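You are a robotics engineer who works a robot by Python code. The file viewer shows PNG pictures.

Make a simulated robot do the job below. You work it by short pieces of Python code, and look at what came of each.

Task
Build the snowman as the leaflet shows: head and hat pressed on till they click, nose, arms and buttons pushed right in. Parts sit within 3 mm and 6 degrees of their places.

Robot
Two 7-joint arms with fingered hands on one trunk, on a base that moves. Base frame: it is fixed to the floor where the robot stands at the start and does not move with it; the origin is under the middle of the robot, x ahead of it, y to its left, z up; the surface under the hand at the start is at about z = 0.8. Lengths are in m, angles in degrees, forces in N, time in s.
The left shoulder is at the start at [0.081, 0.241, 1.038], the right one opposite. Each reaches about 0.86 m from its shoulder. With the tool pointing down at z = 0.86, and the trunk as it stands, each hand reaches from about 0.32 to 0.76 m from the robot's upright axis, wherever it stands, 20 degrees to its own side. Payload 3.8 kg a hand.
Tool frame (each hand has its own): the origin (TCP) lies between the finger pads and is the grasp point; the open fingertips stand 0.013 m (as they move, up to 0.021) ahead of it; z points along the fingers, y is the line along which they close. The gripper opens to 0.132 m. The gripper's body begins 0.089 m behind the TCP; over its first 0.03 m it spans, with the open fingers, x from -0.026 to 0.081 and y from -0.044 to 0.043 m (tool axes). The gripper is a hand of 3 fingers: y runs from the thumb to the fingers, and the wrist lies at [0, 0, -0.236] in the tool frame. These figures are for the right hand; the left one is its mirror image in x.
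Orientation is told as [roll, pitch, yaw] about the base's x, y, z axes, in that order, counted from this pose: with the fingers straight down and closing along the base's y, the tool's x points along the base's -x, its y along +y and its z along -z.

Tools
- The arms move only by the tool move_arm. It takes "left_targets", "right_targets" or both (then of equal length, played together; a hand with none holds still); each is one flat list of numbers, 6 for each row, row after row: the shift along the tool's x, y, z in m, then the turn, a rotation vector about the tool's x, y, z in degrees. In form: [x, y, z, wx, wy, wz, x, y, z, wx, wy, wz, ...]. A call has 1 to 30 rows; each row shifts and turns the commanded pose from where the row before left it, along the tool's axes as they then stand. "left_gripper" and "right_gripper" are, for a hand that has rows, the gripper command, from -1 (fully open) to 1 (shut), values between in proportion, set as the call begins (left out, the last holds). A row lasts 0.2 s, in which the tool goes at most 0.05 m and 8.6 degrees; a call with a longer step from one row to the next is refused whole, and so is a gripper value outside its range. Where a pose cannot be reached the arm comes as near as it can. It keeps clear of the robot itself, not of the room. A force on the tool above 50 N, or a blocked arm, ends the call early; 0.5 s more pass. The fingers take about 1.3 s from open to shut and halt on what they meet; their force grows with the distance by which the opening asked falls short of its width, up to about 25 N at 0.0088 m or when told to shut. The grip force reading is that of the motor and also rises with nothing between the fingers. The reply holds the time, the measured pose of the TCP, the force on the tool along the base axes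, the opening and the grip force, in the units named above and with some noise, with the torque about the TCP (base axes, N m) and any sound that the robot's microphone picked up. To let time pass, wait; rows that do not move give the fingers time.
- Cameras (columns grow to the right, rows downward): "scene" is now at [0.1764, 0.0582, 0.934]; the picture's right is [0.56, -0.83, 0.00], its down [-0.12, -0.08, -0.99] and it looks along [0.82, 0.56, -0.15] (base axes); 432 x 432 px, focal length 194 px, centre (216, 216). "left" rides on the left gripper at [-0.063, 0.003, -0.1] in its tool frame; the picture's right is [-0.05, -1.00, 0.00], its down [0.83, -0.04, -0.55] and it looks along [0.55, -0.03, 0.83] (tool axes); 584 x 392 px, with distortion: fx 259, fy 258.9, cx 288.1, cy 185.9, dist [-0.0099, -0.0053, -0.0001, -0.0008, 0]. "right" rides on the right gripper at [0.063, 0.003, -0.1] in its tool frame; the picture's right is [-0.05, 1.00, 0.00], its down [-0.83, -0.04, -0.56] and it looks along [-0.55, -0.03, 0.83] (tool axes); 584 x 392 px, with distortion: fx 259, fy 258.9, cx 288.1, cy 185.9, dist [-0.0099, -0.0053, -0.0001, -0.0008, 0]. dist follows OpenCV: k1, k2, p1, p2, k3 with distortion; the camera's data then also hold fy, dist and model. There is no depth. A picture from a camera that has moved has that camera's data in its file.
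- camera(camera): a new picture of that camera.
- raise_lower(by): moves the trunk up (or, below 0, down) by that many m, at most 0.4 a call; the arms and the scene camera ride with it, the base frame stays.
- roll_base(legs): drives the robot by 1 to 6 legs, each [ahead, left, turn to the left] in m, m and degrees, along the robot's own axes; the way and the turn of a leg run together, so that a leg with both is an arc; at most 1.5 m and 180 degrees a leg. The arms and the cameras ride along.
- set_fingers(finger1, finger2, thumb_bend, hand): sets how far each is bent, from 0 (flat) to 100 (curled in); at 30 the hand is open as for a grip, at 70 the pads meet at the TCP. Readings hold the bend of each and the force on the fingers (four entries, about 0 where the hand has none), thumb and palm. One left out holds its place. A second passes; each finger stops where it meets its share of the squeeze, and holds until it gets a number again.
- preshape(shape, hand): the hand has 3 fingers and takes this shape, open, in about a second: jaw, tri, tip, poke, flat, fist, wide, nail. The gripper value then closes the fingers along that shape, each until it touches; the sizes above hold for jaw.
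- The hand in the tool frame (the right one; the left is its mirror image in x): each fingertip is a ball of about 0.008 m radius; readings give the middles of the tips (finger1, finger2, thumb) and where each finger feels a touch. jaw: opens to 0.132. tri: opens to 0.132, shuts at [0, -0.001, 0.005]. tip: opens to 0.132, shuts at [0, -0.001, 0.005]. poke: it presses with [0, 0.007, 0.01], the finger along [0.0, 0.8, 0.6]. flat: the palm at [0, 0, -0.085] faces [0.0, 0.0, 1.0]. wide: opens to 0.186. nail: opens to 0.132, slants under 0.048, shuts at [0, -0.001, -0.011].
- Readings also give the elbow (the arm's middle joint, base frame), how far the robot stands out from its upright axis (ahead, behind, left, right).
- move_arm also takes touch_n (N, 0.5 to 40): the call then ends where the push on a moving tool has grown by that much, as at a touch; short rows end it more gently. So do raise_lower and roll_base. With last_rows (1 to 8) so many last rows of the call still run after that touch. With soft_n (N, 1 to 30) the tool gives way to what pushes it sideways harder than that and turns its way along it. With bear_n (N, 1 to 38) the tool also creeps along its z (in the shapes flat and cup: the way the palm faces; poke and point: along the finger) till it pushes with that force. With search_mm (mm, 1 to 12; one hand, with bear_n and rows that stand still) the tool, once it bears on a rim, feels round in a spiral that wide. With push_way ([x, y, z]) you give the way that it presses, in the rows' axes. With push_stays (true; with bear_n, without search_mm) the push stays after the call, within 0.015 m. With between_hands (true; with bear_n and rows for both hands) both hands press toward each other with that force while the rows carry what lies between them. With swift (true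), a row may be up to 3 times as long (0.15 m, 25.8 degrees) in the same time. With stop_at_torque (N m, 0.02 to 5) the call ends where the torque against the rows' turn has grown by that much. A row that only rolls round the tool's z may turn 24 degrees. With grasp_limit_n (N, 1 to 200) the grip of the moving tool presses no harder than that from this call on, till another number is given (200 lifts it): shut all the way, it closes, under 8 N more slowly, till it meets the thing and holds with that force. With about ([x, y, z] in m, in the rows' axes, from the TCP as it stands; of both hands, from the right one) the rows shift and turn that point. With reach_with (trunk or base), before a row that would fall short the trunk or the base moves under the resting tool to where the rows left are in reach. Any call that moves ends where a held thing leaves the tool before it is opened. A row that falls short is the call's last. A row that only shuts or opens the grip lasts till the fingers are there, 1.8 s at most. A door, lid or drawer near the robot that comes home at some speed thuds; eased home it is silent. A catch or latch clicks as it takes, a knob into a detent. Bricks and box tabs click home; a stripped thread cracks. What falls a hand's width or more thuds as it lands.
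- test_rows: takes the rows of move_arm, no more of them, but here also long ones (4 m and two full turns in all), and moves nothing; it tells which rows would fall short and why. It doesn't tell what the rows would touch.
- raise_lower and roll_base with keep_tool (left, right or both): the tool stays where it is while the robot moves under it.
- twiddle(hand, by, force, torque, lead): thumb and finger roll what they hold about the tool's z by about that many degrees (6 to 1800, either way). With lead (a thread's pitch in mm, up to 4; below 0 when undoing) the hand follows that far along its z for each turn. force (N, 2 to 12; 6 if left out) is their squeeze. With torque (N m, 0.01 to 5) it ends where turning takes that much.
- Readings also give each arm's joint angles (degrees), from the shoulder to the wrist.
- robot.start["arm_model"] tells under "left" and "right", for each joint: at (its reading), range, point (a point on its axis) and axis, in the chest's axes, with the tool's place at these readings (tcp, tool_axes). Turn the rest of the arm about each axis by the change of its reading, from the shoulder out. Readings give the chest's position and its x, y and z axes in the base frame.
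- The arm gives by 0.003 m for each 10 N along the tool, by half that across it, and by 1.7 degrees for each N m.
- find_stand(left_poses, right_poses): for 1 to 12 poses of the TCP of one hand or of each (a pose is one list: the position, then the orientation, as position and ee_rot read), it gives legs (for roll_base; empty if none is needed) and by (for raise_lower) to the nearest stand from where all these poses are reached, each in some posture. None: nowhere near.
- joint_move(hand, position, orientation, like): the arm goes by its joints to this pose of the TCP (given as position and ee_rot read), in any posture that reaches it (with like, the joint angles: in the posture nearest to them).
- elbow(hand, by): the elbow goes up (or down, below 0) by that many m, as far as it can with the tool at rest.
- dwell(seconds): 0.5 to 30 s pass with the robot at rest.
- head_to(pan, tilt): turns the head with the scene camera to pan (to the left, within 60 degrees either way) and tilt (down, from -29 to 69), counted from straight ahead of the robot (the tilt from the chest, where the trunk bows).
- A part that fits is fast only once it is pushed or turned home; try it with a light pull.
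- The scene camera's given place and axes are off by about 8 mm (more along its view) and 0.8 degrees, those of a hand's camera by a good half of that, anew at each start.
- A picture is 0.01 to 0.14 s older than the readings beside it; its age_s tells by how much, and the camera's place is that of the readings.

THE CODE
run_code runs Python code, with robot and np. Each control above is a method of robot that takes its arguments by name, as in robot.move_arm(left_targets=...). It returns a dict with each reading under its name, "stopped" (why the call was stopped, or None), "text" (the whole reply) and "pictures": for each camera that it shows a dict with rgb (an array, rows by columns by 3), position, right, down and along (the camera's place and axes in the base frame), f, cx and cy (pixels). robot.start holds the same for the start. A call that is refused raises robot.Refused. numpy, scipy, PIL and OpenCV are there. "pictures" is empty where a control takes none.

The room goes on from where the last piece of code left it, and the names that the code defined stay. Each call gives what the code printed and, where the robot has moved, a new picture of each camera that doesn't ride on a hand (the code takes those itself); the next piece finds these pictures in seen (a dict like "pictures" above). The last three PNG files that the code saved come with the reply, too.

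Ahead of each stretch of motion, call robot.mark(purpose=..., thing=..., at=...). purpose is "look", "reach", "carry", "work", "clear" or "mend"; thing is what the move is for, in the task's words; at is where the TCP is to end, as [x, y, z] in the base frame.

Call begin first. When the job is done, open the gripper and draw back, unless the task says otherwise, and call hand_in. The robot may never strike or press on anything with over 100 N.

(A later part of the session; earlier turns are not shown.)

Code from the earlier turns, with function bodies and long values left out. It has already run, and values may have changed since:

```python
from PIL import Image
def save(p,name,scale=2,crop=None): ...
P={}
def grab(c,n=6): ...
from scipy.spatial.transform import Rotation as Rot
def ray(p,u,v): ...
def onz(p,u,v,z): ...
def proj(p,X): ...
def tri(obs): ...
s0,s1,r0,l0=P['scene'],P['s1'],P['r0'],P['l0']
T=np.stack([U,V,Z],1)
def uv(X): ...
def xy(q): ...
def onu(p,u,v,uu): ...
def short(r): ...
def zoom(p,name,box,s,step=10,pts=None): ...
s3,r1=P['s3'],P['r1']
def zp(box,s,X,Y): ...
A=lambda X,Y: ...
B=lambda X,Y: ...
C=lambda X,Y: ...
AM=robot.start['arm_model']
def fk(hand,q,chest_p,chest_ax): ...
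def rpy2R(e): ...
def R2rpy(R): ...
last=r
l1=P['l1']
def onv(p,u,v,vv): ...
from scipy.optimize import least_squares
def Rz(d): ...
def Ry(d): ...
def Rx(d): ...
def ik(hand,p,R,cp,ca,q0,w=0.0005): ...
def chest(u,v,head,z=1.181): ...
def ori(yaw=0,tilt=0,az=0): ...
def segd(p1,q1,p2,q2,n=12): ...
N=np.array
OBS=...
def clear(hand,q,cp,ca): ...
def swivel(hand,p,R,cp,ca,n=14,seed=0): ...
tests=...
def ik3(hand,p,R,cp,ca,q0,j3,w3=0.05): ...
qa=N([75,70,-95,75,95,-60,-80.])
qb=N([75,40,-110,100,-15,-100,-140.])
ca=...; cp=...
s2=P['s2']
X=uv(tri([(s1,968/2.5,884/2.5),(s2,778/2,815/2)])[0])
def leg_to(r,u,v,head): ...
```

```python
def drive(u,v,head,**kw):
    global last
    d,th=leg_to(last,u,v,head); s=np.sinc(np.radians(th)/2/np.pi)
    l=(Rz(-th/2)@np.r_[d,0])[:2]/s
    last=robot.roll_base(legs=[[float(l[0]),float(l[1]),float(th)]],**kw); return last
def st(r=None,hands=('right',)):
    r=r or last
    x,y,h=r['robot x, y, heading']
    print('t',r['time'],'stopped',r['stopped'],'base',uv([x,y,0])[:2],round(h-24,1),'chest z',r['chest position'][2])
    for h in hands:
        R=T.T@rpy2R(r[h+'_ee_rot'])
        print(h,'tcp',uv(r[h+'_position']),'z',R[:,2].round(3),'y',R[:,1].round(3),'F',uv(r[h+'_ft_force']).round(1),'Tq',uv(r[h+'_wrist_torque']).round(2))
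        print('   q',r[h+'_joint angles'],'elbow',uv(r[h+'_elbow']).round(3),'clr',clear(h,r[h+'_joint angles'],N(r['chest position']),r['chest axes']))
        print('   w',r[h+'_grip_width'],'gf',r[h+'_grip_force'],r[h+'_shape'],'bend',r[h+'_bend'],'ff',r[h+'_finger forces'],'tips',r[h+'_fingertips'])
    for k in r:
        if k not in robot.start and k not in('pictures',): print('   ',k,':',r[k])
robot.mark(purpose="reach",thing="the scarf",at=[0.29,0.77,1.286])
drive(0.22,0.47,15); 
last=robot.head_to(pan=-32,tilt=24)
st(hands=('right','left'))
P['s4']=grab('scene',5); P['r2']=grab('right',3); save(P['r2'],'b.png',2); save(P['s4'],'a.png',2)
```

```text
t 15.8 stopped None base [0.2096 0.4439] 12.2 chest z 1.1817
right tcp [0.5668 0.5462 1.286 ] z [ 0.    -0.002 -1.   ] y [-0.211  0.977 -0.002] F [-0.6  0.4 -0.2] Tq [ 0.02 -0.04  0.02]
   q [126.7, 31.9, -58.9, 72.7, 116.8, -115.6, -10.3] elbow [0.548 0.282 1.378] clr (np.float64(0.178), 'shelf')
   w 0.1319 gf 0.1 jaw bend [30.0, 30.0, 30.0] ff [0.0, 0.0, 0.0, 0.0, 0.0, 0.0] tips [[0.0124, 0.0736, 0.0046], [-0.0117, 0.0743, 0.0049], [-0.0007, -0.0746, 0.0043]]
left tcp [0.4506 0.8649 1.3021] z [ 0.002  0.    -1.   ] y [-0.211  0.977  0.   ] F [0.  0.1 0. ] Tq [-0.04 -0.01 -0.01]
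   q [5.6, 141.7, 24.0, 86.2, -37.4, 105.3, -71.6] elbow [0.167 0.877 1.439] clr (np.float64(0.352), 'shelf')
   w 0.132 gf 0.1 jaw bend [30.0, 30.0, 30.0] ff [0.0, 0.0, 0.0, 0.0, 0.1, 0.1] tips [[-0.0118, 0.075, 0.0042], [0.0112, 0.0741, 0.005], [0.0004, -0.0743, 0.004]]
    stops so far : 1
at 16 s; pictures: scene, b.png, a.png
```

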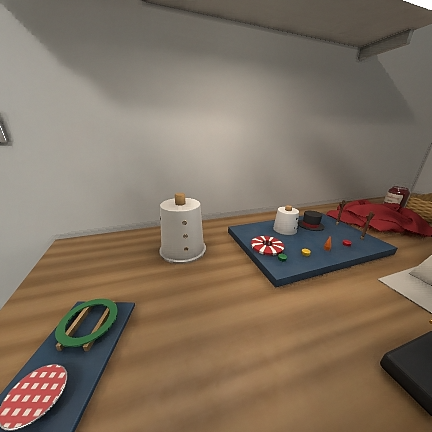

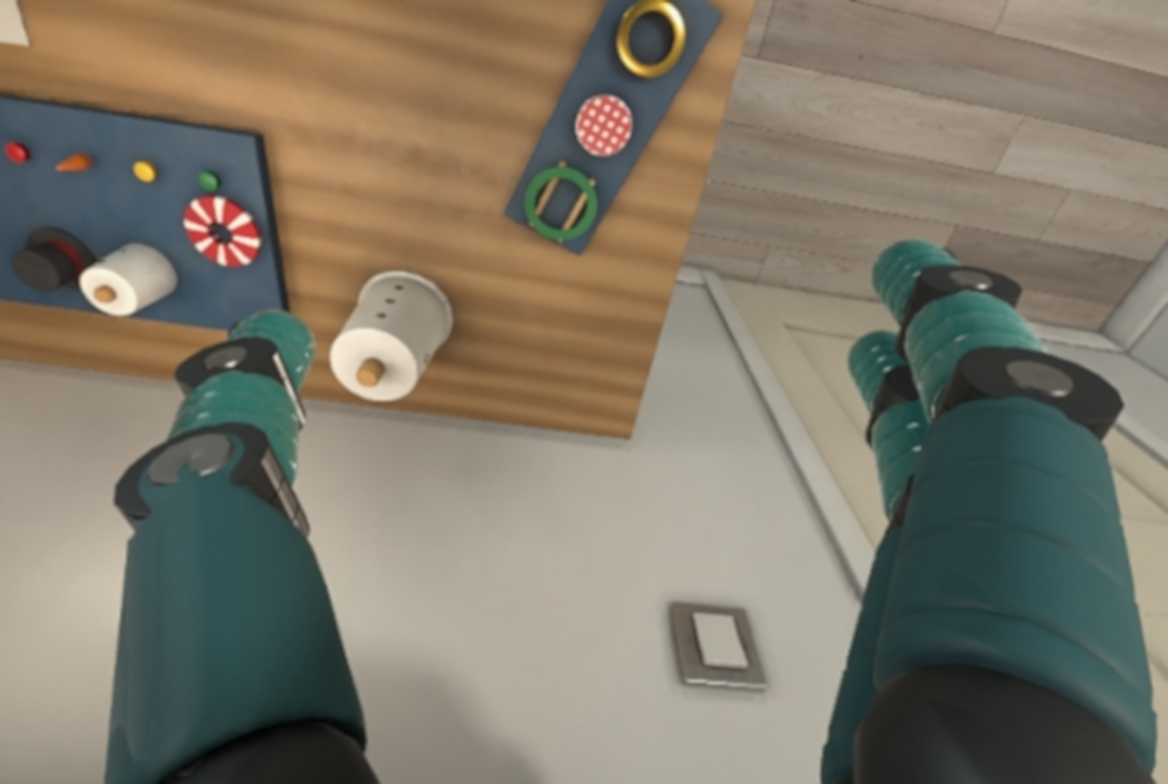

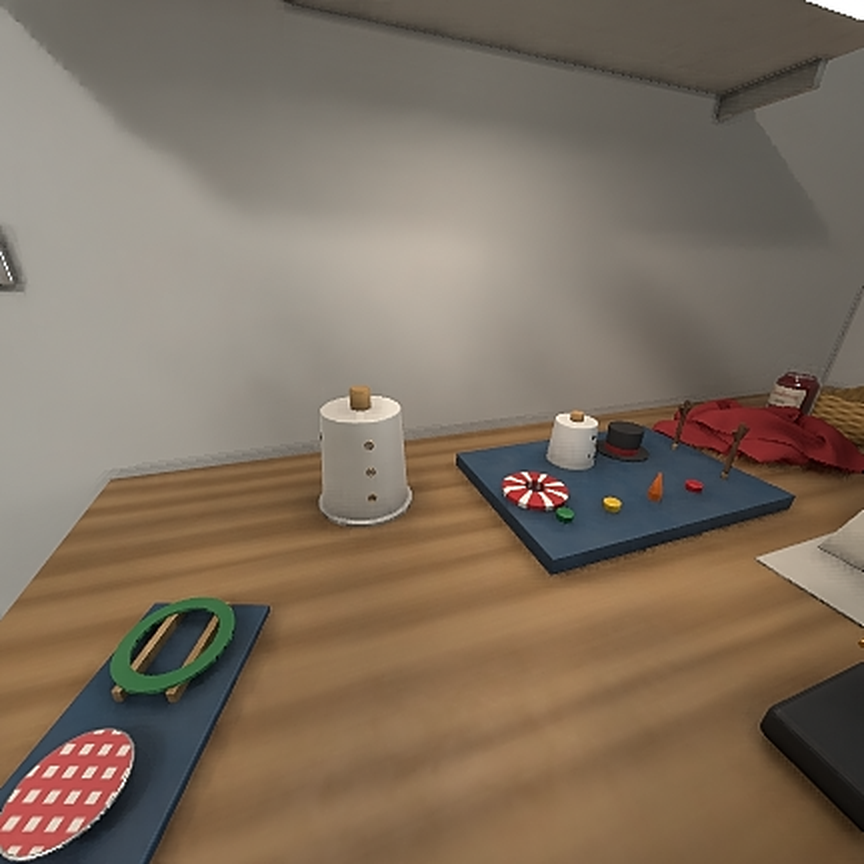

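```python
print(last['text'])
P['l2']=grab('left',3); save(P['l2'],'a.png',2)
s4,r2,l2=P['s4'],P['r2'],P['l2']
print('gun base corner before',uv(onz(s3,725/2.5,885/2.5,.812)),'after',uv(onz(s4,764/2,718/2,.812)))
print('body peg',proj(s4,xy([0.8466,0.3684,0.9352]))*2, proj(r2,xy([0.8466,0.3684,0.9352]))*2)
```

```text
time: 15.8
left_position: [0.0599, 0.9734, 1.3021]
left_ee_rot: [0.0, -0.1, 36.2]
left_ft_force: [0.0, 0.1, 0.0]
left_wrist_torque: [-0.03, -0.02, -0.01]
left_grip_width: 0.132
left_grip_force: 0.1
left_shape: jaw
left_bend: [30.0, 30.0, 30.0]
left_finger forces: [0.0, 0.0, 0.0, 0.0, 0.1, 0.1]
left_fingertips: [[-0.0118, 0.075, 0.0042], [0.0112, 0.0741, 0.005], [0.0004, -0.0743, 0.004]]
left_joint angles: [5.6, 141.7, 24.0, 86.2, -37.4, 105.3, -71.6]
left_elbow: [-0.2046, 0.8693, 1.4389]
right_position: [0.2956, 0.7295, 1.286]
right_ee_rot: [-0.1, 0.0, 36.2]
right_ft_force: [-0.7, 0.1, -0.2]
right_wrist_torque: [0.03, -0.03, 0.02]
right_grip_width: 0.1319
right_grip_force: 0.1
right_shape: jaw
right_bend: [30.0, 30.0, 30.0]
right_finger forces: [0.0, 0.0, 0.0, 0.0, 0.0, 0.0]
right_fingertips: [[0.0124, 0.0736, 0.0046], [-0.0117, 0.0743, 0.0049], [-0.0007, -0.0746, 0.0043]]
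right_joint angles: [126.7, 31.9, -58.9, 72.7, 116.8, -115.6, -10.3]
right_elbow: [0.3863, 0.4807, 1.3775]
trunk travel left (down, up): [-0.478, 0.003]
robot x, y, heading: [0.0109, 0.4908, 36.2]
stands out: [0.414, 0.28, 0.509, 0.308]
chest position: [0.0005, 0.4824, 1.1817]
chest axes: [[0.7996, 0.5848, -0.1367], [-0.5903, 0.8071, 0.0], [0.1104, 0.0807, 0.9906]]
head pan, tilt: [-31.9, 24.0]
stops so far: 1
gun base corner before [0.4809 0.181  0.812 ] after [0.481  0.1898 0.812 ]
body peg [[356.3716 386.8268]] [[370.9826 380.8375]]
at 16 s; pictures: a.png
```

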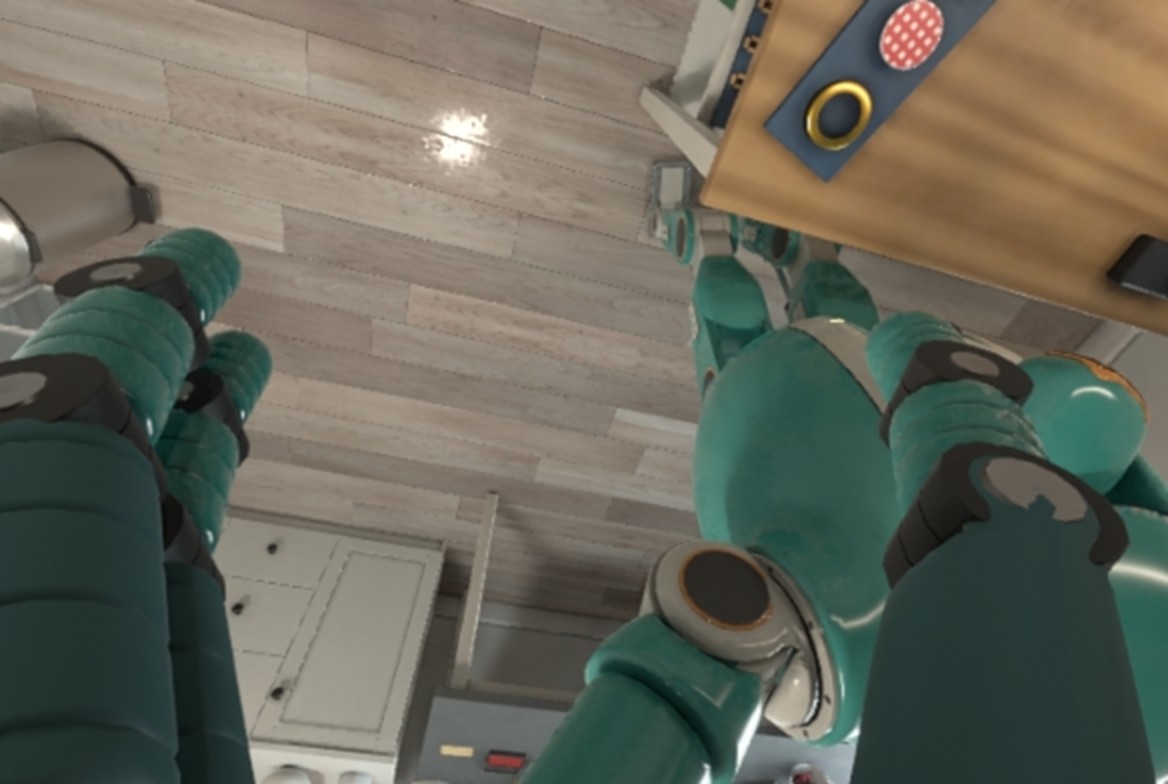

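```python
LOG=[]
def call(name,**kw):
    global last
    r=getattr(robot,name)(**kw); LOG.append((name,kw,{k:v for k,v in r.items() if k!='pictures'})); last=r
    if r['stopped']: print('STOPPED',name,':',r['stopped'])
    for k in r:
        if k not in robot.start and k not in ('pictures','stops so far'): print('   [',name,']',k,':',r[k])
    return r
def st(r=None,hands=('right',)):
    r=r or last
    x,y,h=r['robot x, y, heading']
    print('t',r['time'],'base',uv([x,y,0])[:2],round(h-24,1),'chest z',r['chest position'][2],'stops',r.get('stops so far'))
    for h in hands:
        R=T.T@rpy2R(r[h+'_ee_rot']); c=clear(h,r[h+'_joint angles'],N(r['chest position']),r['chest axes'])
        print(h,'tcp',uv(r[h+'_position']),'z',R[:,2].round(3),'y',R[:,1].round(3),'F',uv(r[h+'_ft_force']).round(1),'Tq',uv(r[h+'_wrist_torque']).round(2))
        print('   q',r[h+'_joint angles'],'elbow',uv(r[h+'_elbow']).round(3),'clr',float(c[0]),c[1])
        print('   w',r[h+'_grip_width'],'gf',r[h+'_grip_force'],r[h+'_shape'],'bend',r[h+'_bend'],'ff',r[h+'_finger forces'],'tips',r[h+'_fingertips'])
def pose(h='right',r=None):
    r=r or last; return N(r[h+'_position']),rpy2R(r[h+'_ee_rot'])
def CH(): return N(last['chest position']),last['chest axes']
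def simj(h,q0,q1,n=8,show=True):
    cp,ca=CH(); worst=9
    for t in np.linspace(0,1,n+1):
        q=N(q0)*(1-t)+N(q1)*t; p,R,pts,_=fk(h,q,cp,ca); c=clear(h,q,cp,ca); worst=min(worst,c[0])
        if show: print('  ',round(t,2),uv(p).round(3),'z',(T.T@R)[:,2].round(2),'elbow',uv(pts[3]).round(2),float(c[0]),c[1])
    return worst
def planj(h,p,R,j3,q0=None):
    q,e,ea=ik3(h,xy(p),R,*CH(),N(last[h+'_joint angles']) if q0 is None else N(q0,float),j3)
    print('q',q.round(1),'err',round(e,4),round(ea,2)); return q
def jmove(h,p,R,q):
    return call('joint_move',hand=h,position=[float(x) for x in xy(p)],orientation=[float(x) for x in R2rpy(R)],like=[float(x) for x in q])
def shot(name,c='right',n=4):
    p=grab(c,n)
    if c!='scene': p['tool']=pose(c); p['tips']=last[c+'_fingertips']
    p['cam']=c; p['chest']=CH(); P[name]=p; return p
W1=[0.69,0.33,1.06]
q=planj('right',W1,ori(0),-100); simj('right',last['right_joint angles'],q)
robot.mark(purpose="reach",thing="the scarf",at=[float(x) for x in xy([.76,.173,.815])])
jmove('right',W1,ori(0),q); st()
save(shot('r3'),'a.png',2)
```

```text
q [ 117.8   69.3 -100.   104.3  113.7  -79.2  -24.8] err 0.0 0.0
   0.0 [0.568 0.547 1.286] z [-0. -0. -1.] elbow [0.55 0.28 1.38] 0.178 shelf
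   0.12 [0.596 0.53  1.265] z [ 0.03  0.01 -1.  ] elbow [0.56 0.26 1.38] 0.151 shelf
   0.25 [0.622 0.51  1.242] z [ 0.05  0.01 -1.  ] elbow [0.56 0.23 1.38] 0.126 shelf
   0.38 [0.646 0.486 1.216] z [ 0.07  0.   -1.  ] elbow [0.56 0.21 1.37] 0.105 shelf
   0.5 [0.666 0.459 1.188] z [ 0.07 -0.   -1.  ] elbow [0.56 0.18 1.37] 0.088 shelf
   0.62 [0.681 0.429 1.158] z [ 0.07 -0.01 -1.  ] elbow [0.56 0.15 1.36] 0.074 shelf
   0.75 [0.69  0.397 1.126] z [ 0.05 -0.01 -1.  ] elbow [0.56 0.13 1.35] 0.064 shelf
   0.88 [0.694 0.364 1.093] z [ 0.03 -0.01 -1.  ] elbow [0.55 0.1  1.35] 0.056 shelf
   1.0 [0.69 0.33 1.06] z [-0.  0. -1.] elbow [0.54 0.07 1.34] 0.061 shelf
t 17.8 base [0.2097 0.4439] 12.2 chest z 1.1801 stops 1
right tcp [0.6902 0.3302 1.0589] z [ 0.  0. -1.] y [-0.003  1.     0.   ] F [0.2 0.4 0.1] Tq [0.01 0.02 0.  ]
   q [115.5, 69.9, -95.8, 104.5, 112.2, -81.4, -24.0] elbow [0.547 0.073 1.328] clr 0.061 shelf
   w 0.1319 gf 0.1 jaw bend [30.0, 30.0, 30.0] ff [0.1, 0.0, 0.0, 0.1, 0.0, 0.0] tips [[0.0124, 0.0736, 0.0046], [-0.0117, 0.0743, 0.0049], [-0.0007, -0.0746, 0.0043]]
at 18 s; pictures: scene, a.png
```

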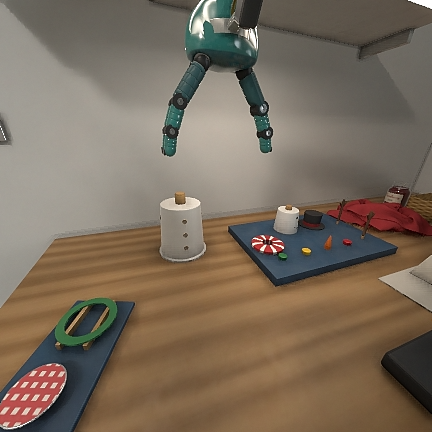

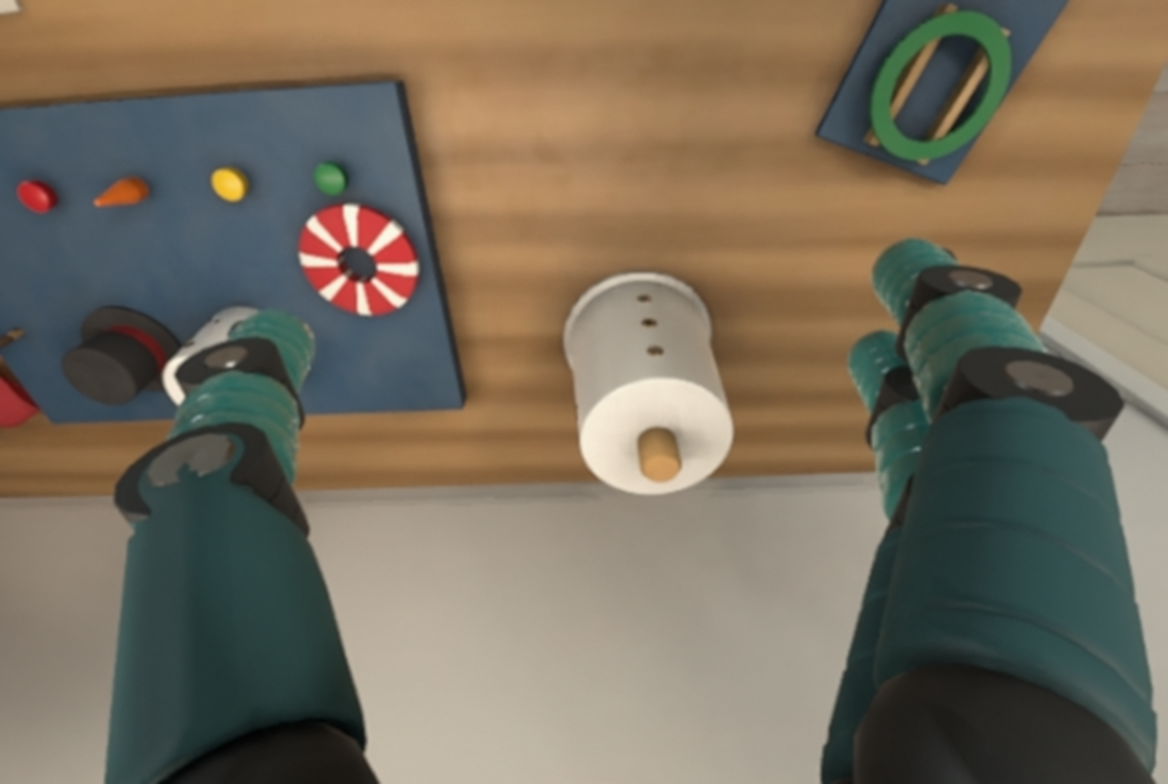

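```python
from scipy.spatial.transform import Slerp
from scipy.interpolate import PchipInterpolator
def mkrows(h,wps,step=0.04,rstep=7.5,n=None,start=None):
    """wps: list of (p in table frame, R in base frame or None). smooth path from the present pose"""
    p0,Ra=start or pose(h); ps=[p0];Rs=[Ra]
    for p,R in wps:
        ps.append(xy(p)); Rs.append(Rs[-1] if R is None else R)
    seg=[max(np.linalg.norm(ps[i+1]-ps[i])/step,np.degrees(Rot.from_matrix(Rs[i].T@Rs[i+1]).magnitude())/rstep,1e-3) for i in range(len(wps))]
    s=np.r_[0,np.cumsum(seg)]; n0=n
    n=n or max(1,int(np.ceil(s[-1])))
    fp=PchipInterpolator(s,N(ps)); fr=Slerp(s,Rot.from_matrix(N(Rs)))
    while True:
        rows=[];pp,RR=p0,Ra
        for t in np.linspace(0,s[-1],n+1)[1:]:
            p=fp(t);R=fr(min(t,s[-1])).as_matrix()
            rows.append(np.r_[RR.T@(p-pp),np.degrees(Rot.from_matrix(RR.T@R).as_rotvec())]);pp,RR=p,R
        rows=N(rows)
        if np.linalg.norm(rows[:,:3],axis=1).max()<=0.0495 and np.linalg.norm(rows[:,3:],axis=1).max()<=8.5: return rows
        n+=1
def move(h,wps,grip=None,step=0.04,rstep=7.5,n=None,still=0,**kw):
    rows=mkrows(h,wps,step,rstep,n)
    if still: rows=np.r_[rows,np.zeros((still,6))]
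    a={h+'_targets':[float(x) for x in rows.ravel()]}
    if grip is not None: a[h+'_gripper']=float(grip)
    return call('move_arm',**a,**kw)
def gv(w): return 1-2*w/0.132
move('right',[([.755,.173,.93],ori(0))],grip=gv(.105),step=0.035); st()
save(shot('r4'),'a.png',2)
```

```text
[ move_arm ] right joints allow a turn about the tool's z of : [220.0, -120.0]
t 19.7 base [0.2097 0.4439] 12.2 chest z 1.1815 stops 1
right tcp [0.7527 0.1699 0.9303] z [-0.002  0.    -1.   ] y [ 0.003  1.    -0.   ] F [-0.3  0.1 -0.3] Tq [-0.    0.02  0.  ]
   q [95.7, 79.5, -100.2, 93.0, 103.8, -69.6, -48.7] elbow [0.523 0.004 1.266] clr 0.123 shelf
   w 0.1043 gf 0.1 jaw bend [38.0, 38.0, 39.0] ff [0.0, 0.0, 0.1, 0.0, 0.0, 0.1] tips [[0.0127, 0.0602, 0.0047], [-0.0125, 0.0602, 0.0044], [-0.0002, -0.0613, 0.0054]]
at 20 s; pictures: scene, a.png
```

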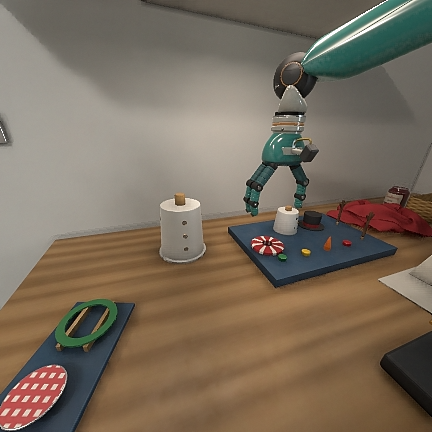

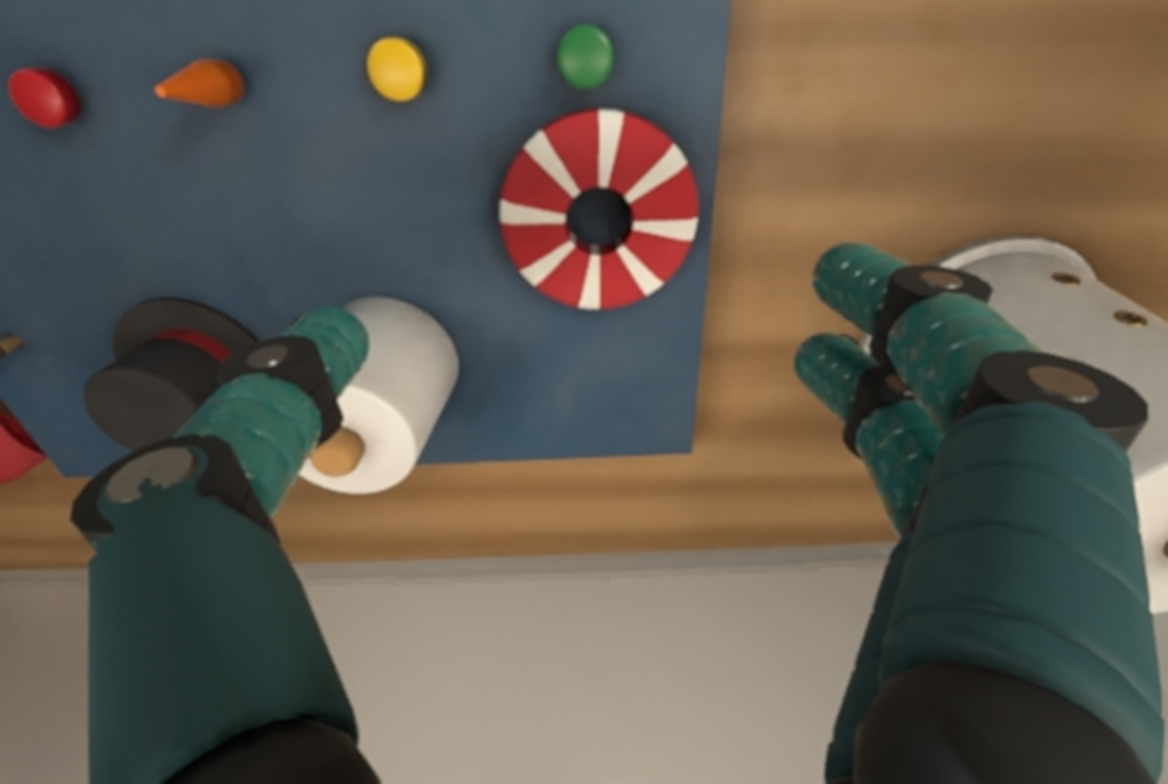

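```python
MOUNT={}
for h,p in (('right',P['right']),('left',P['left'])):
    pt,Rt=pose(h,robot.start)
    Rc=np.stack([p['right'],p['down'],p['along']],1)
    MOUNT[h]=(Rt.T@(p['position']-pt),Rt.T@Rc); print(h,MOUNT[h])
for n in ['r1','r2','r3','r4']:
    p=P[n]; Rc=np.stack([p['right'],p['down'],p['along']],1); Rt=Rc@MOUNT['right'][1].T
    print(n,uv(p['position']-Rt@MOUNT['right'][0]),R2rpy(Rt))
for i in range(4):
    p=robot.camera(camera='right')['pictures']['right']; print(p['position'],p['along'])
def toolcam(p,h):  # picture with the camera given in the tool frame
    q=dict(p); q['position']=MOUNT[h][0]; q['right'],q['down'],q['along']=MOUNT[h][1].T; return q
r3,r4=P['r3'],P['r4']
zoom(r4,'a.png',(385,110,475,220),9,pts=proj(toolcam(r4,'right'),N(r4['tips'])))
zoom(r4,'b.png',(110,140,200,220),9,pts=proj(toolcam(r4,'right'),N(r4['tips'])))
print(proj(toolcam(r4,'right'),N(r4['tips'])))
```

```text
right (array([ 0.063 ,  0.002 , -0.0999]), array([[-0.0524, -0.8308, -0.5542],
       [ 0.9986, -0.0434, -0.0291],
       [ 0.0002, -0.5549,  0.8319]]))
left (array([-0.0612,  0.0031, -0.1017]), array([[-0.0506,  0.8307,  0.5544],
       [-0.9987, -0.0426, -0.0273],
       [ 0.001 , -0.5551,  0.8318]]))
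r1 [0.5161 0.3398 1.2852] [-0.0629  0.0343 23.4211]
r2 [0.5654 0.5454 1.2869] [-0.0633  0.0711 36.175 ]
r3 [0.689  0.3312 1.0606] [-0.0275 -0.1281 24.2597]
r4 [0.7518 0.1693 0.931 ] [-0.0022  0.1091 23.8688]
[0.5597 0.4369 1.031 ] [ 0.5171  0.1969 -0.8329]
[0.5597 0.4369 1.031 ] [ 0.5171  0.1969 -0.8329]
[0.5597 0.4369 1.031 ] [ 0.5171  0.1969 -0.8329]
[0.5597 0.4369 1.031 ] [ 0.5171  0.1969 -0.8329]
[[426.465  143.1341]
 [414.3314 190.6171]
 [163.6769 179.2971]]
at 20 s; pictures: a.png, b.png
```

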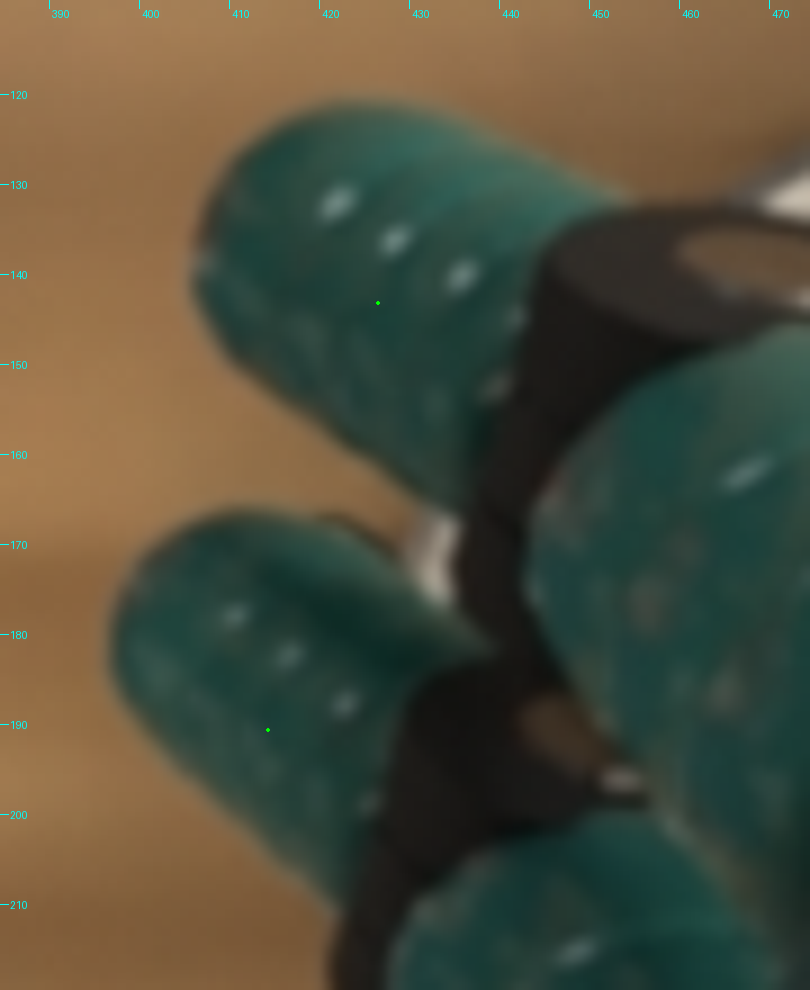

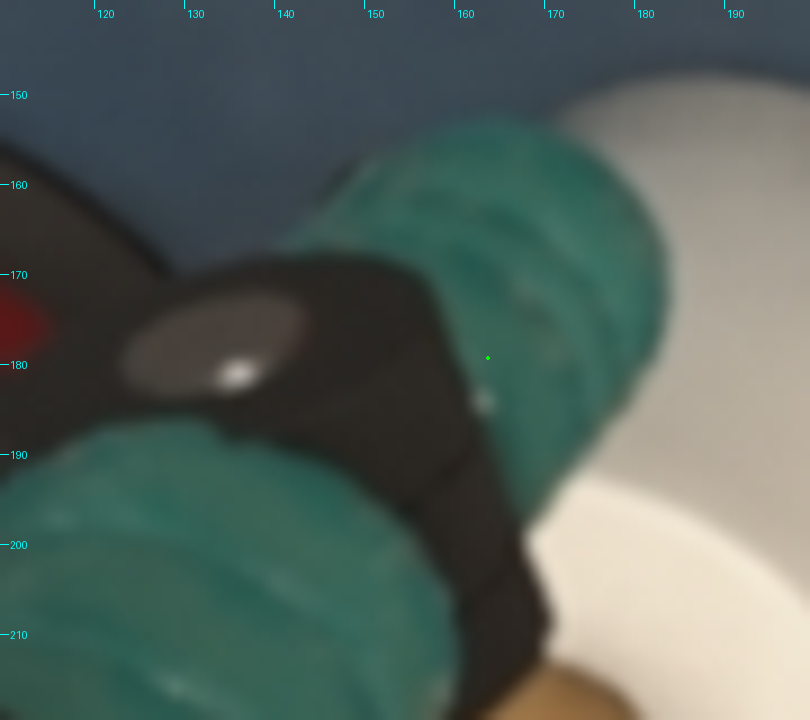

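```python
for name,kw,r in LOG:
    p,R,_,_=fk('right',r['right_joint angles'],N(r['chest position']),r['chest axes'])
    print(name,r['chest position'],r['chest axes'],r['robot x, y, heading'],uv(p),R2rpy(R),uv(r['right_position']),r['right_ee_rot'])
print(last['text'])
rows=N(LOG[-1][1]['right_targets']).reshape(-1,6); print(rows.sum(0))
print(robot.test_rows(right_targets=[0,0,0,0,0,0])['text'])
```

```text
joint_move [0.0017, 0.4827, 1.1801] [[0.7987, 0.5841, -0.1447], [-0.5904, 0.8071, -0.0002], [0.1167, 0.0856, 0.9895]] [0.011, 0.4908, 36.2] [0.6904 0.3296 1.0601] [ 0.0057 -0.0845 24.182 ] [0.6902 0.3302 1.0589] [0.0, 0.0, 24.2]
move_arm [0.001, 0.4803, 1.1815] [[0.7997, 0.585, -0.135], [-0.5904, 0.8071, 0.0001], [0.1091, 0.0796, 0.9908]] [0.011, 0.4908, 36.2] [0.7542 0.1685 0.9307] [-0.0277  0.1247 23.8236] [0.7527 0.1699 0.9303] [0.0, 0.1, 23.8]
time: 19.7
left_position: [0.06, 0.9733, 1.3023]
left_ee_rot: [0.0, -0.1, 36.2]
left_ft_force: [0.1, 0.7, -0.1]
left_wrist_torque: [0.02, 0.01, 0.01]
left_grip_width: 0.132
left_grip_force: 0.1
left_shape: jaw
left_bend: [30.0, 30.0, 30.0]
left_finger forces: [0.0, 0.1, 0.0, 0.0, 0.1, 0.0]
left_fingertips: [[-0.0118, 0.075, 0.0042], [0.0112, 0.0741, 0.005], [0.0004, -0.0743, 0.004]]
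left_joint angles: [5.5, 141.7, 24.0, 86.2, -37.4, 105.2, -71.7]
left_elbow: [-0.2059, 0.8687, 1.4349]
right_position: [0.6185, 0.4614, 0.9303]
right_ee_rot: [0.0, 0.1, 23.8]
right_ft_force: [-0.3, 0.0, -0.3]
right_wrist_torque: [-0.01, 0.02, 0.0]
right_grip_width: 0.1043
right_grip_force: 0.1
right_shape: jaw
right_bend: [38.0, 38.0, 39.0]
right_finger forces: [0.0, 0.0, 0.1, 0.0, 0.0, 0.1]
right_fingertips: [[0.0127, 0.0602, 0.0047], [-0.0125, 0.0602, 0.0044], [-0.0002, -0.0613, 0.0054]]
right_joint angles: [95.7, 79.5, -100.2, 93.0, 103.8, -69.6, -48.7]
right_elbow: [0.4757, 0.2163, 1.2662]
right joints allow a turn about the tool's z of: [220.0, -120.0]
trunk travel left (down, up): [-0.478, 0.003]
robot x, y, heading: [0.011, 0.4908, 36.2]
stands out: [0.523, 0.28, 0.509, 0.569]
chest position: [0.001, 0.4803, 1.1815]
chest axes: [[0.7997, 0.585, -0.135], [-0.5904, 0.8071, 0.0001], [0.1091, 0.0796, 0.9908]]
head pan, tilt: [-31.9, 24.0]
stops so far: 1
[-0.0645 -0.1574  0.1289  0.      0.      0.2   ]
every row is in reach
right fingertips at the last pose, as now bent (base frame): [[0.584, 0.514, 0.926], [0.606, 0.524, 0.926], [0.643, 0.408, 0.926]]
at 20 s; pictures: scene
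```

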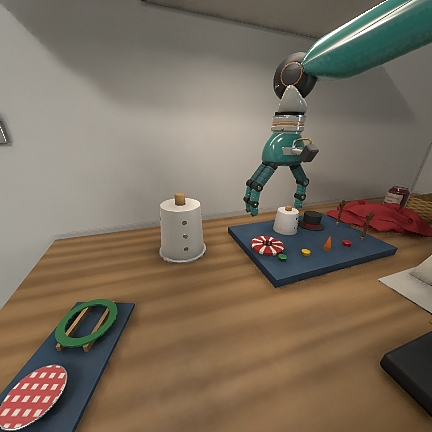

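```python
from scipy.ndimage import map_coordinates, gaussian_filter
MOUNT['right']=(N([.063,.003,-.1]),MOUNT['right'][1]); MOUNT['left']=(N([-.063,.003,-.1]),MOUNT['left'][1])
for n,c in dict(r0='right',r1='right',r2='right',s3='scene',s4='scene',l0='left',l1='left',l2='left').items(): P[n]['cam']=c
# all geometry below is in the table frame
def cam(n,th=None):
    th=th or TH; p=P[n]; q=dict(p)
    Rc=T.T@np.stack([p['right'],p['down'],p['along']],1); pc=uv(p['position'])
    m=th['m_'+p['cam']]; e=th.get('e_'+n,np.zeros(6))
    pc=pc+Rc@m[:3]+e[:3]; Rc=Rot.from_rotvec(e[3:]).as_matrix()@Rc@Rot.from_rotvec(m[3:]).as_matrix()
    q['position']=pc; q['right'],q['down'],q['along']=Rc.T; return q
def tcam(h,th=None,n=None):
    th=th or TH; m=th['m_'+h]; pc,Rc=MOUNT[h]; q=dict(P[n or ('r1' if h=='right' else 'l1')])
    q['position']=pc+Rc@m[:3]; q['right'],q['down'],q['along']=(Rc@Rot.from_rotvec(m[3:]).as_matrix()).T; return q
def toolpose(n,th=None):
    th=th or TH; p=P[n]; h=p['cam']; Rc=T.T@np.stack([p['right'],p['down'],p['along']],1); Rt=Rc@MOUNT[h][1].T
    e=th.get('e_'+n,np.zeros(6)); return uv(p['position'])-Rt@MOUNT[h][0]+e[:3], Rot.from_rotvec(e[3:]).as_matrix()@Rt
def basis(nv):
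    nv=N(nv,float); nv=nv/np.linalg.norm(nv); a=np.cross([0,1,0] if abs(nv[1])<.9 else [1,0,0],nv); a/=np.linalg.norm(a); return a,np.cross(nv,a)
def circ(c,r,ang,nv=(0,0,1)):
    a,b=basis(nv); ang=np.radians(ang); return N(c)+r*(np.cos(ang)[:,None]*a+np.sin(ang)[:,None]*b)
def edges(img,pts,nrm,w=4,thr=6,sign=0):
    f=gaussian_filter(img.astype(float),(0.6,0.6,0)); t=np.arange(-w-1,w+1.01,.25); out=[];ok=[]
    for p,n_ in zip(pts,nrm):
        xs=p[0]+t*n_[0]; ys=p[1]+t*n_[1]
        if xs.min()<0 or ys.min()<0 or xs.max()>img.shape[1]-1 or ys.max()>img.shape[0]-1: out.append(p);ok.append(False);continue
        pr=np.stack([map_coordinates(f[:,:,k],[ys,xs],order=1) for k in range(3)],1)
        d=(pr[4:]-pr[:-4]); g=np.linalg.norm(d,axis=1)
        if sign: g=g*(np.sign(d.sum(1))==sign)
        tt=t[2:-2]; i=np.argmax(g); sel=(abs(tt-tt[i])<=1.01); ww=np.clip(g[sel]-.6*g[i],0,None)
        s=(tt[sel]*ww).sum()/max(ww.sum(),1e-9); out.append(p+s*n_); ok.append(g[i]>thr and 0<i<len(g)-1)
    return N(out),N(ok)
def curve_obs(n,fn,th=None,w=4,thr=6,sign=0,camf=None):
    """fn(th,cam,eps)-> 3D points on a curve (eps shifts along it)"""
    th=th or TH; c=camf(th) if camf else cam(n,th); a=proj(c,fn(th,c,0)); b=proj(c,fn(th,c,.5)); t=b-a; t/=np.linalg.norm(t,axis=1)[:,None]; nr=np.stack([t[:,1],-t[:,0]],1)
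    e,ok=edges(P[n]['rgb'],a,nr,w,thr,sign); return dict(n=n,fn=fn,e=e,ok=ok,nr=nr,camf=camf)
def res_obs(o,th,cams):
    c=o['camf'](th) if o.get('camf') else cams[o['n']]
    if 'px' in o: return ((proj(c,o['fn'](th))-o['px'])/o.get('s',.5)).ravel()
    a=proj(c,o['fn'](th,c,0)); return (((a-o['e'])*o['nr']).sum(1)[o['ok']])/o.get('s',.7)
SIG={'m_right':[.004]*3+[.007]*3,'m_left':[.004]*3+[.007]*3,'m_scene':[.007]*3+[.012]*3}
def solve(obs,free,th=None,priors=(),es=(.0006,.0015),verbose=True):
    th=dict(th or TH); views={o['n'] for o in obs if not o.get('camf')}
    for k in free:
        if k.startswith('e_'): th.setdefault(k,np.zeros(6))
    x0=np.concatenate([np.atleast_1d(th[k]) for k in free]); sz=[np.size(th[k]) for k in free]
    def un(x):
        t=dict(th);i=0
        for k,s in zip(free,sz): t[k]=x[i:i+s] if np.ndim(th[k]) else x[i]; i+=s
        return t
    def f(x):
        t=un(x); cams={n:cam(n,t) for n in views}; rs=np.concatenate([res_obs(o,t,cams) for o in obs]); rs=np.sign(rs)*np.sqrt(4*np.log1p(rs**2/4))
        pr=[t[k]/N(SIG[k]) for k in free if k in SIG]+[t[k]/N([es[0]]*3+[es[1]]*3) for k in free if k.startswith('e_')]+[np.atleast_1d(g(t)) for g in priors]
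        return np.concatenate([rs]+pr)
    s=least_squares(f,x0,x_scale=.001,max_nfev=25); t=un(s.x)
    if verbose:
        sd=np.sqrt(np.diag(np.linalg.pinv(s.jac.T@s.jac))); i=0
        for k,z in zip(free,sz): print(k,np.round(t[k],4),'+-',sd[i:i+z].round(4)); i+=z
        print('rms',np.sqrt(np.mean(s.fun**2)).round(2))
    return t
def overlay(n,obs,name,box,s,th=None):
    from PIL import ImageDraw
    th=th or TH; zoom(P[n],name,box,s,step=20 if s<6 else 10); im=Image.open(name); d=ImageDraw.Draw(im)
    def dot(p,col): X=(p[0]-box[0]+.5)*s;Y=(p[1]-box[1]+.5)*s; d.ellipse([X-1.3,Y-1.3,X+1.3,Y+1.3],fill=col)
    for o in obs:
        if o['n']!=n: continue
        c=o['camf'](th) if o.get('camf') else cam(n,th)
        for p in (np.atleast_2d(o['px']) if 'px' in o else o['e'][o['ok']]): dot(p,(255,0,255))
        for p in proj(c,o['fn'](th) if 'px' in o else o['fn'](th,c,0)): dot(p,(0,255,0))
    im.save(name)
def blob(n,xy0,r,kind):
    im=P[n]['rgb'].astype(float); x0,y0=int(round(xy0[0])),int(round(xy0[1])); yy,xx=np.mgrid[y0-r:y0+r+1,x0-r:x0+r+1]; q=im[yy,xx]; R_,G_,B_=q[...,0],q[...,1],q[...,2]; S=q.sum(-1)+10
    s={'green':(G_-B_)/S,'yellow':(R_-B_)/S,'red':(R_-G_)/S,'dark':-S}[kind]; m=np.hypot(xx-xy0[0],yy-xy0[1])<=r
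    bg=np.median(s[m&(np.hypot(xx-xy0[0],yy-xy0[1])>r-1.5)]); fg=np.percentile(s[m],90 if kind!='dark' else 97)
    w=np.clip(((s-bg)/(fg-bg)-.25)/.5,0,1)*m; return N([(w*xx).sum(),(w*yy).sum()])/w.sum()
TH=dict(m_right=np.zeros(6),m_left=np.zeros(6),m_scene=np.zeros(6),green=N([.7057,.17,.808]),yellow=N([.7053,.1034,.807]),red=N([.707,-.032,.805]),nosetip=N([.708,.034,.836]),
  padFL=N([.653,.2231,.803]),padBL=N([.9,.2208,.80]),h1=N([.7922,.3712,.8204]),h2=N([.795,.3708,.853]),h3=N([.7972,.3703,.885]),
  scarf=N([.7604,.1735,.8137]),scarf_r=.0406,btop=N([.8447,.3697,.9104]),btop_r=.0474)
px=dict(r1=dict(green=C(861,210),yellow=C(698,217),red=C(376,235),h1=C(1372,380),h2=C(1376,427),h3=C(1381,476)),
 r2=dict(green=(104,90.5),yellow=(72,85.5),red=(8.3,76),h1=(199.3,143.7),h2=(195.3,150.3),h3=(191.3,157.5)),
 r3=dict(green=(165,89),yellow=(114.5,92),red=(18.3,98),h1=(321.5,149),h2=(324.3,161),h3=(327.3,175)),
 r4=dict(green=(292.5,28),yellow=(198,34.3),red=(21.7,48.7),h1=(533,138.7),h2=(565,158.7)),
 s3=dict(green=A(344,572),yellow=A(562,550),red=A(966,513),h1=B(405,661),h2=B(390,539),h3=B(376,414)),
 s4=dict(green=(282.3,257.5),yellow=(305.7,252),red=(346.7,242.5),h1=(186,248.5),h2=(185.3,235.7),h3=(184.3,222.3)))
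OB=[]
for n,d in px.items():
    for k,p in d.items():
        c=cam(n); dist=np.linalg.norm(TH[k]-c['position']); rad=c['f']/dist*(0.011 if k[0]!='h' else .005)
        r=int(min(np.ceil(rad*1.25+2.5),p[0],583-p[0]))
        b=blob(n,p,r,'dark' if k[0]=='h' else k) if not(k=='green' and n[0]=='s') else N(p)
        OB.append(dict(n=n,px=b,fn=lambda t,k=k:t[k],s=.4))
TIP=[dict(n='r4',px=N([[424,138.5],[413,182.5],[164.5,172.3]]),fn=lambda t:N([[.012,.0602,.0047],[-.012,.0602,.0047],[0,-.0612,.0047]]),s=1.2,camf=lambda t:tcam('right',t))]
fr=['m_right','m_scene','green','yellow','red','h1','h2','h3']+['e_'+n for n in px]
TH=solve(OB+TIP,fr)
ang=np.arange(0,360,10.)
for it in range(2):
    OC=[curve_obs(n,lambda t,c,e:circ(t['scarf'],t['scarf_r'],ang+e),w=3 if n!='r4' else 6-2*it) for n in ['r1','r2','r3','r4']]+[curve_obs(n,lambda t,c,e:circ(t['btop'],t['btop_r'],ang+e),w=4-it) for n in ['r1','r2','r3']]+[curve_obs(n,lambda t,c,e:circ(t['btop'],t['btop_r'],ang+e),w=2) for n in ['s3','s4']]
    TH=solve(OC,['scarf','scarf_r','btop','btop_r'])
overlay('r4',OB+OC+TIP,'a.png',(0,0,584,260),3); overlay('r3',OB+OC,'b.png',(0,60,400,260),4)
```

```text
m_right [-0.0011  0.0034 -0.0013  0.0004  0.001  -0.0016] +- [0.0005 0.0005 0.0007 0.003  0.0021 0.0031]
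m_scene [-0.0019 -0.0073 -0.0045  0.0114  0.0019 -0.016 ] +- [0.0024 0.0039 0.0016 0.0085 0.005  0.0042]
green [0.6991 0.1732 0.8279] +- [0.0009 0.0008 0.0014]
yellow [0.6991 0.1082 0.828 ] +- [0.0009 0.0009 0.0015]
red [ 0.6991 -0.0209  0.828 ] +- [0.0011 0.0016 0.0019]
h1 [0.7868 0.37   0.8351] +- [0.0011 0.0009 0.0012]
h2 [0.7884 0.3699 0.8673] +- [0.0011 0.0008 0.0011]
h3 [0.7905 0.37   0.8988] +- [0.0013 0.0008 0.0015]
e_r1 [-0.0003 -0.0001  0.     -0.0001  0.0008 -0.0006] +- [0.0006 0.0006 0.0006 0.0012 0.0013 0.0013]
e_r2 [ 0.0002  0.0002 -0.      0.0008 -0.0007  0.0009] +- [0.0006 0.0006 0.0006 0.0012 0.0013 0.0013]
e_r3 [-0.0002 -0.0006 -0.     -0.0014  0.0004 -0.0002] +- [0.0005 0.0005 0.0005 0.0012 0.0013 0.0012]
e_r4 [ 0.0002  0.0004 -0.      0.0008 -0.0003 -0.0001] +- [0.0005 0.0005 0.0006 0.0013 0.0015 0.0013]
e_s3 [-0.0001  0.      0.      0.0001  0.0001 -0.    ] +- [0.0006 0.0005 0.0006 0.0014 0.0013 0.0013]
e_s4 [ 0.0001 -0.      0.0001 -0.0004 -0.0001  0.0001] +- [0.0006 0.0006 0.0006 0.0014 0.0013 0.0013]
rms 0.43
scarf [0.7548 0.1761 0.8292] +- [0.0002 0.0001 0.0005]
scarf_r 0.0391 +- [0.0001]
btop [0.8394 0.3686 0.9235] +- [0.0007 0.0002 0.0008]
btop_r 0.0462 +- [0.0002]
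rms 1.11
scarf [0.7545 0.1761 0.8298] +- [0.0002 0.0001 0.0004]
scarf_r 0.0391 +- [0.0001]
btop [0.838  0.3686 0.9255] +- [0.0004 0.0002 0.0003]
btop_r 0.0461 +- [0.0001]
rms 0.46
at 20 s; pictures: a.png, b.png
```

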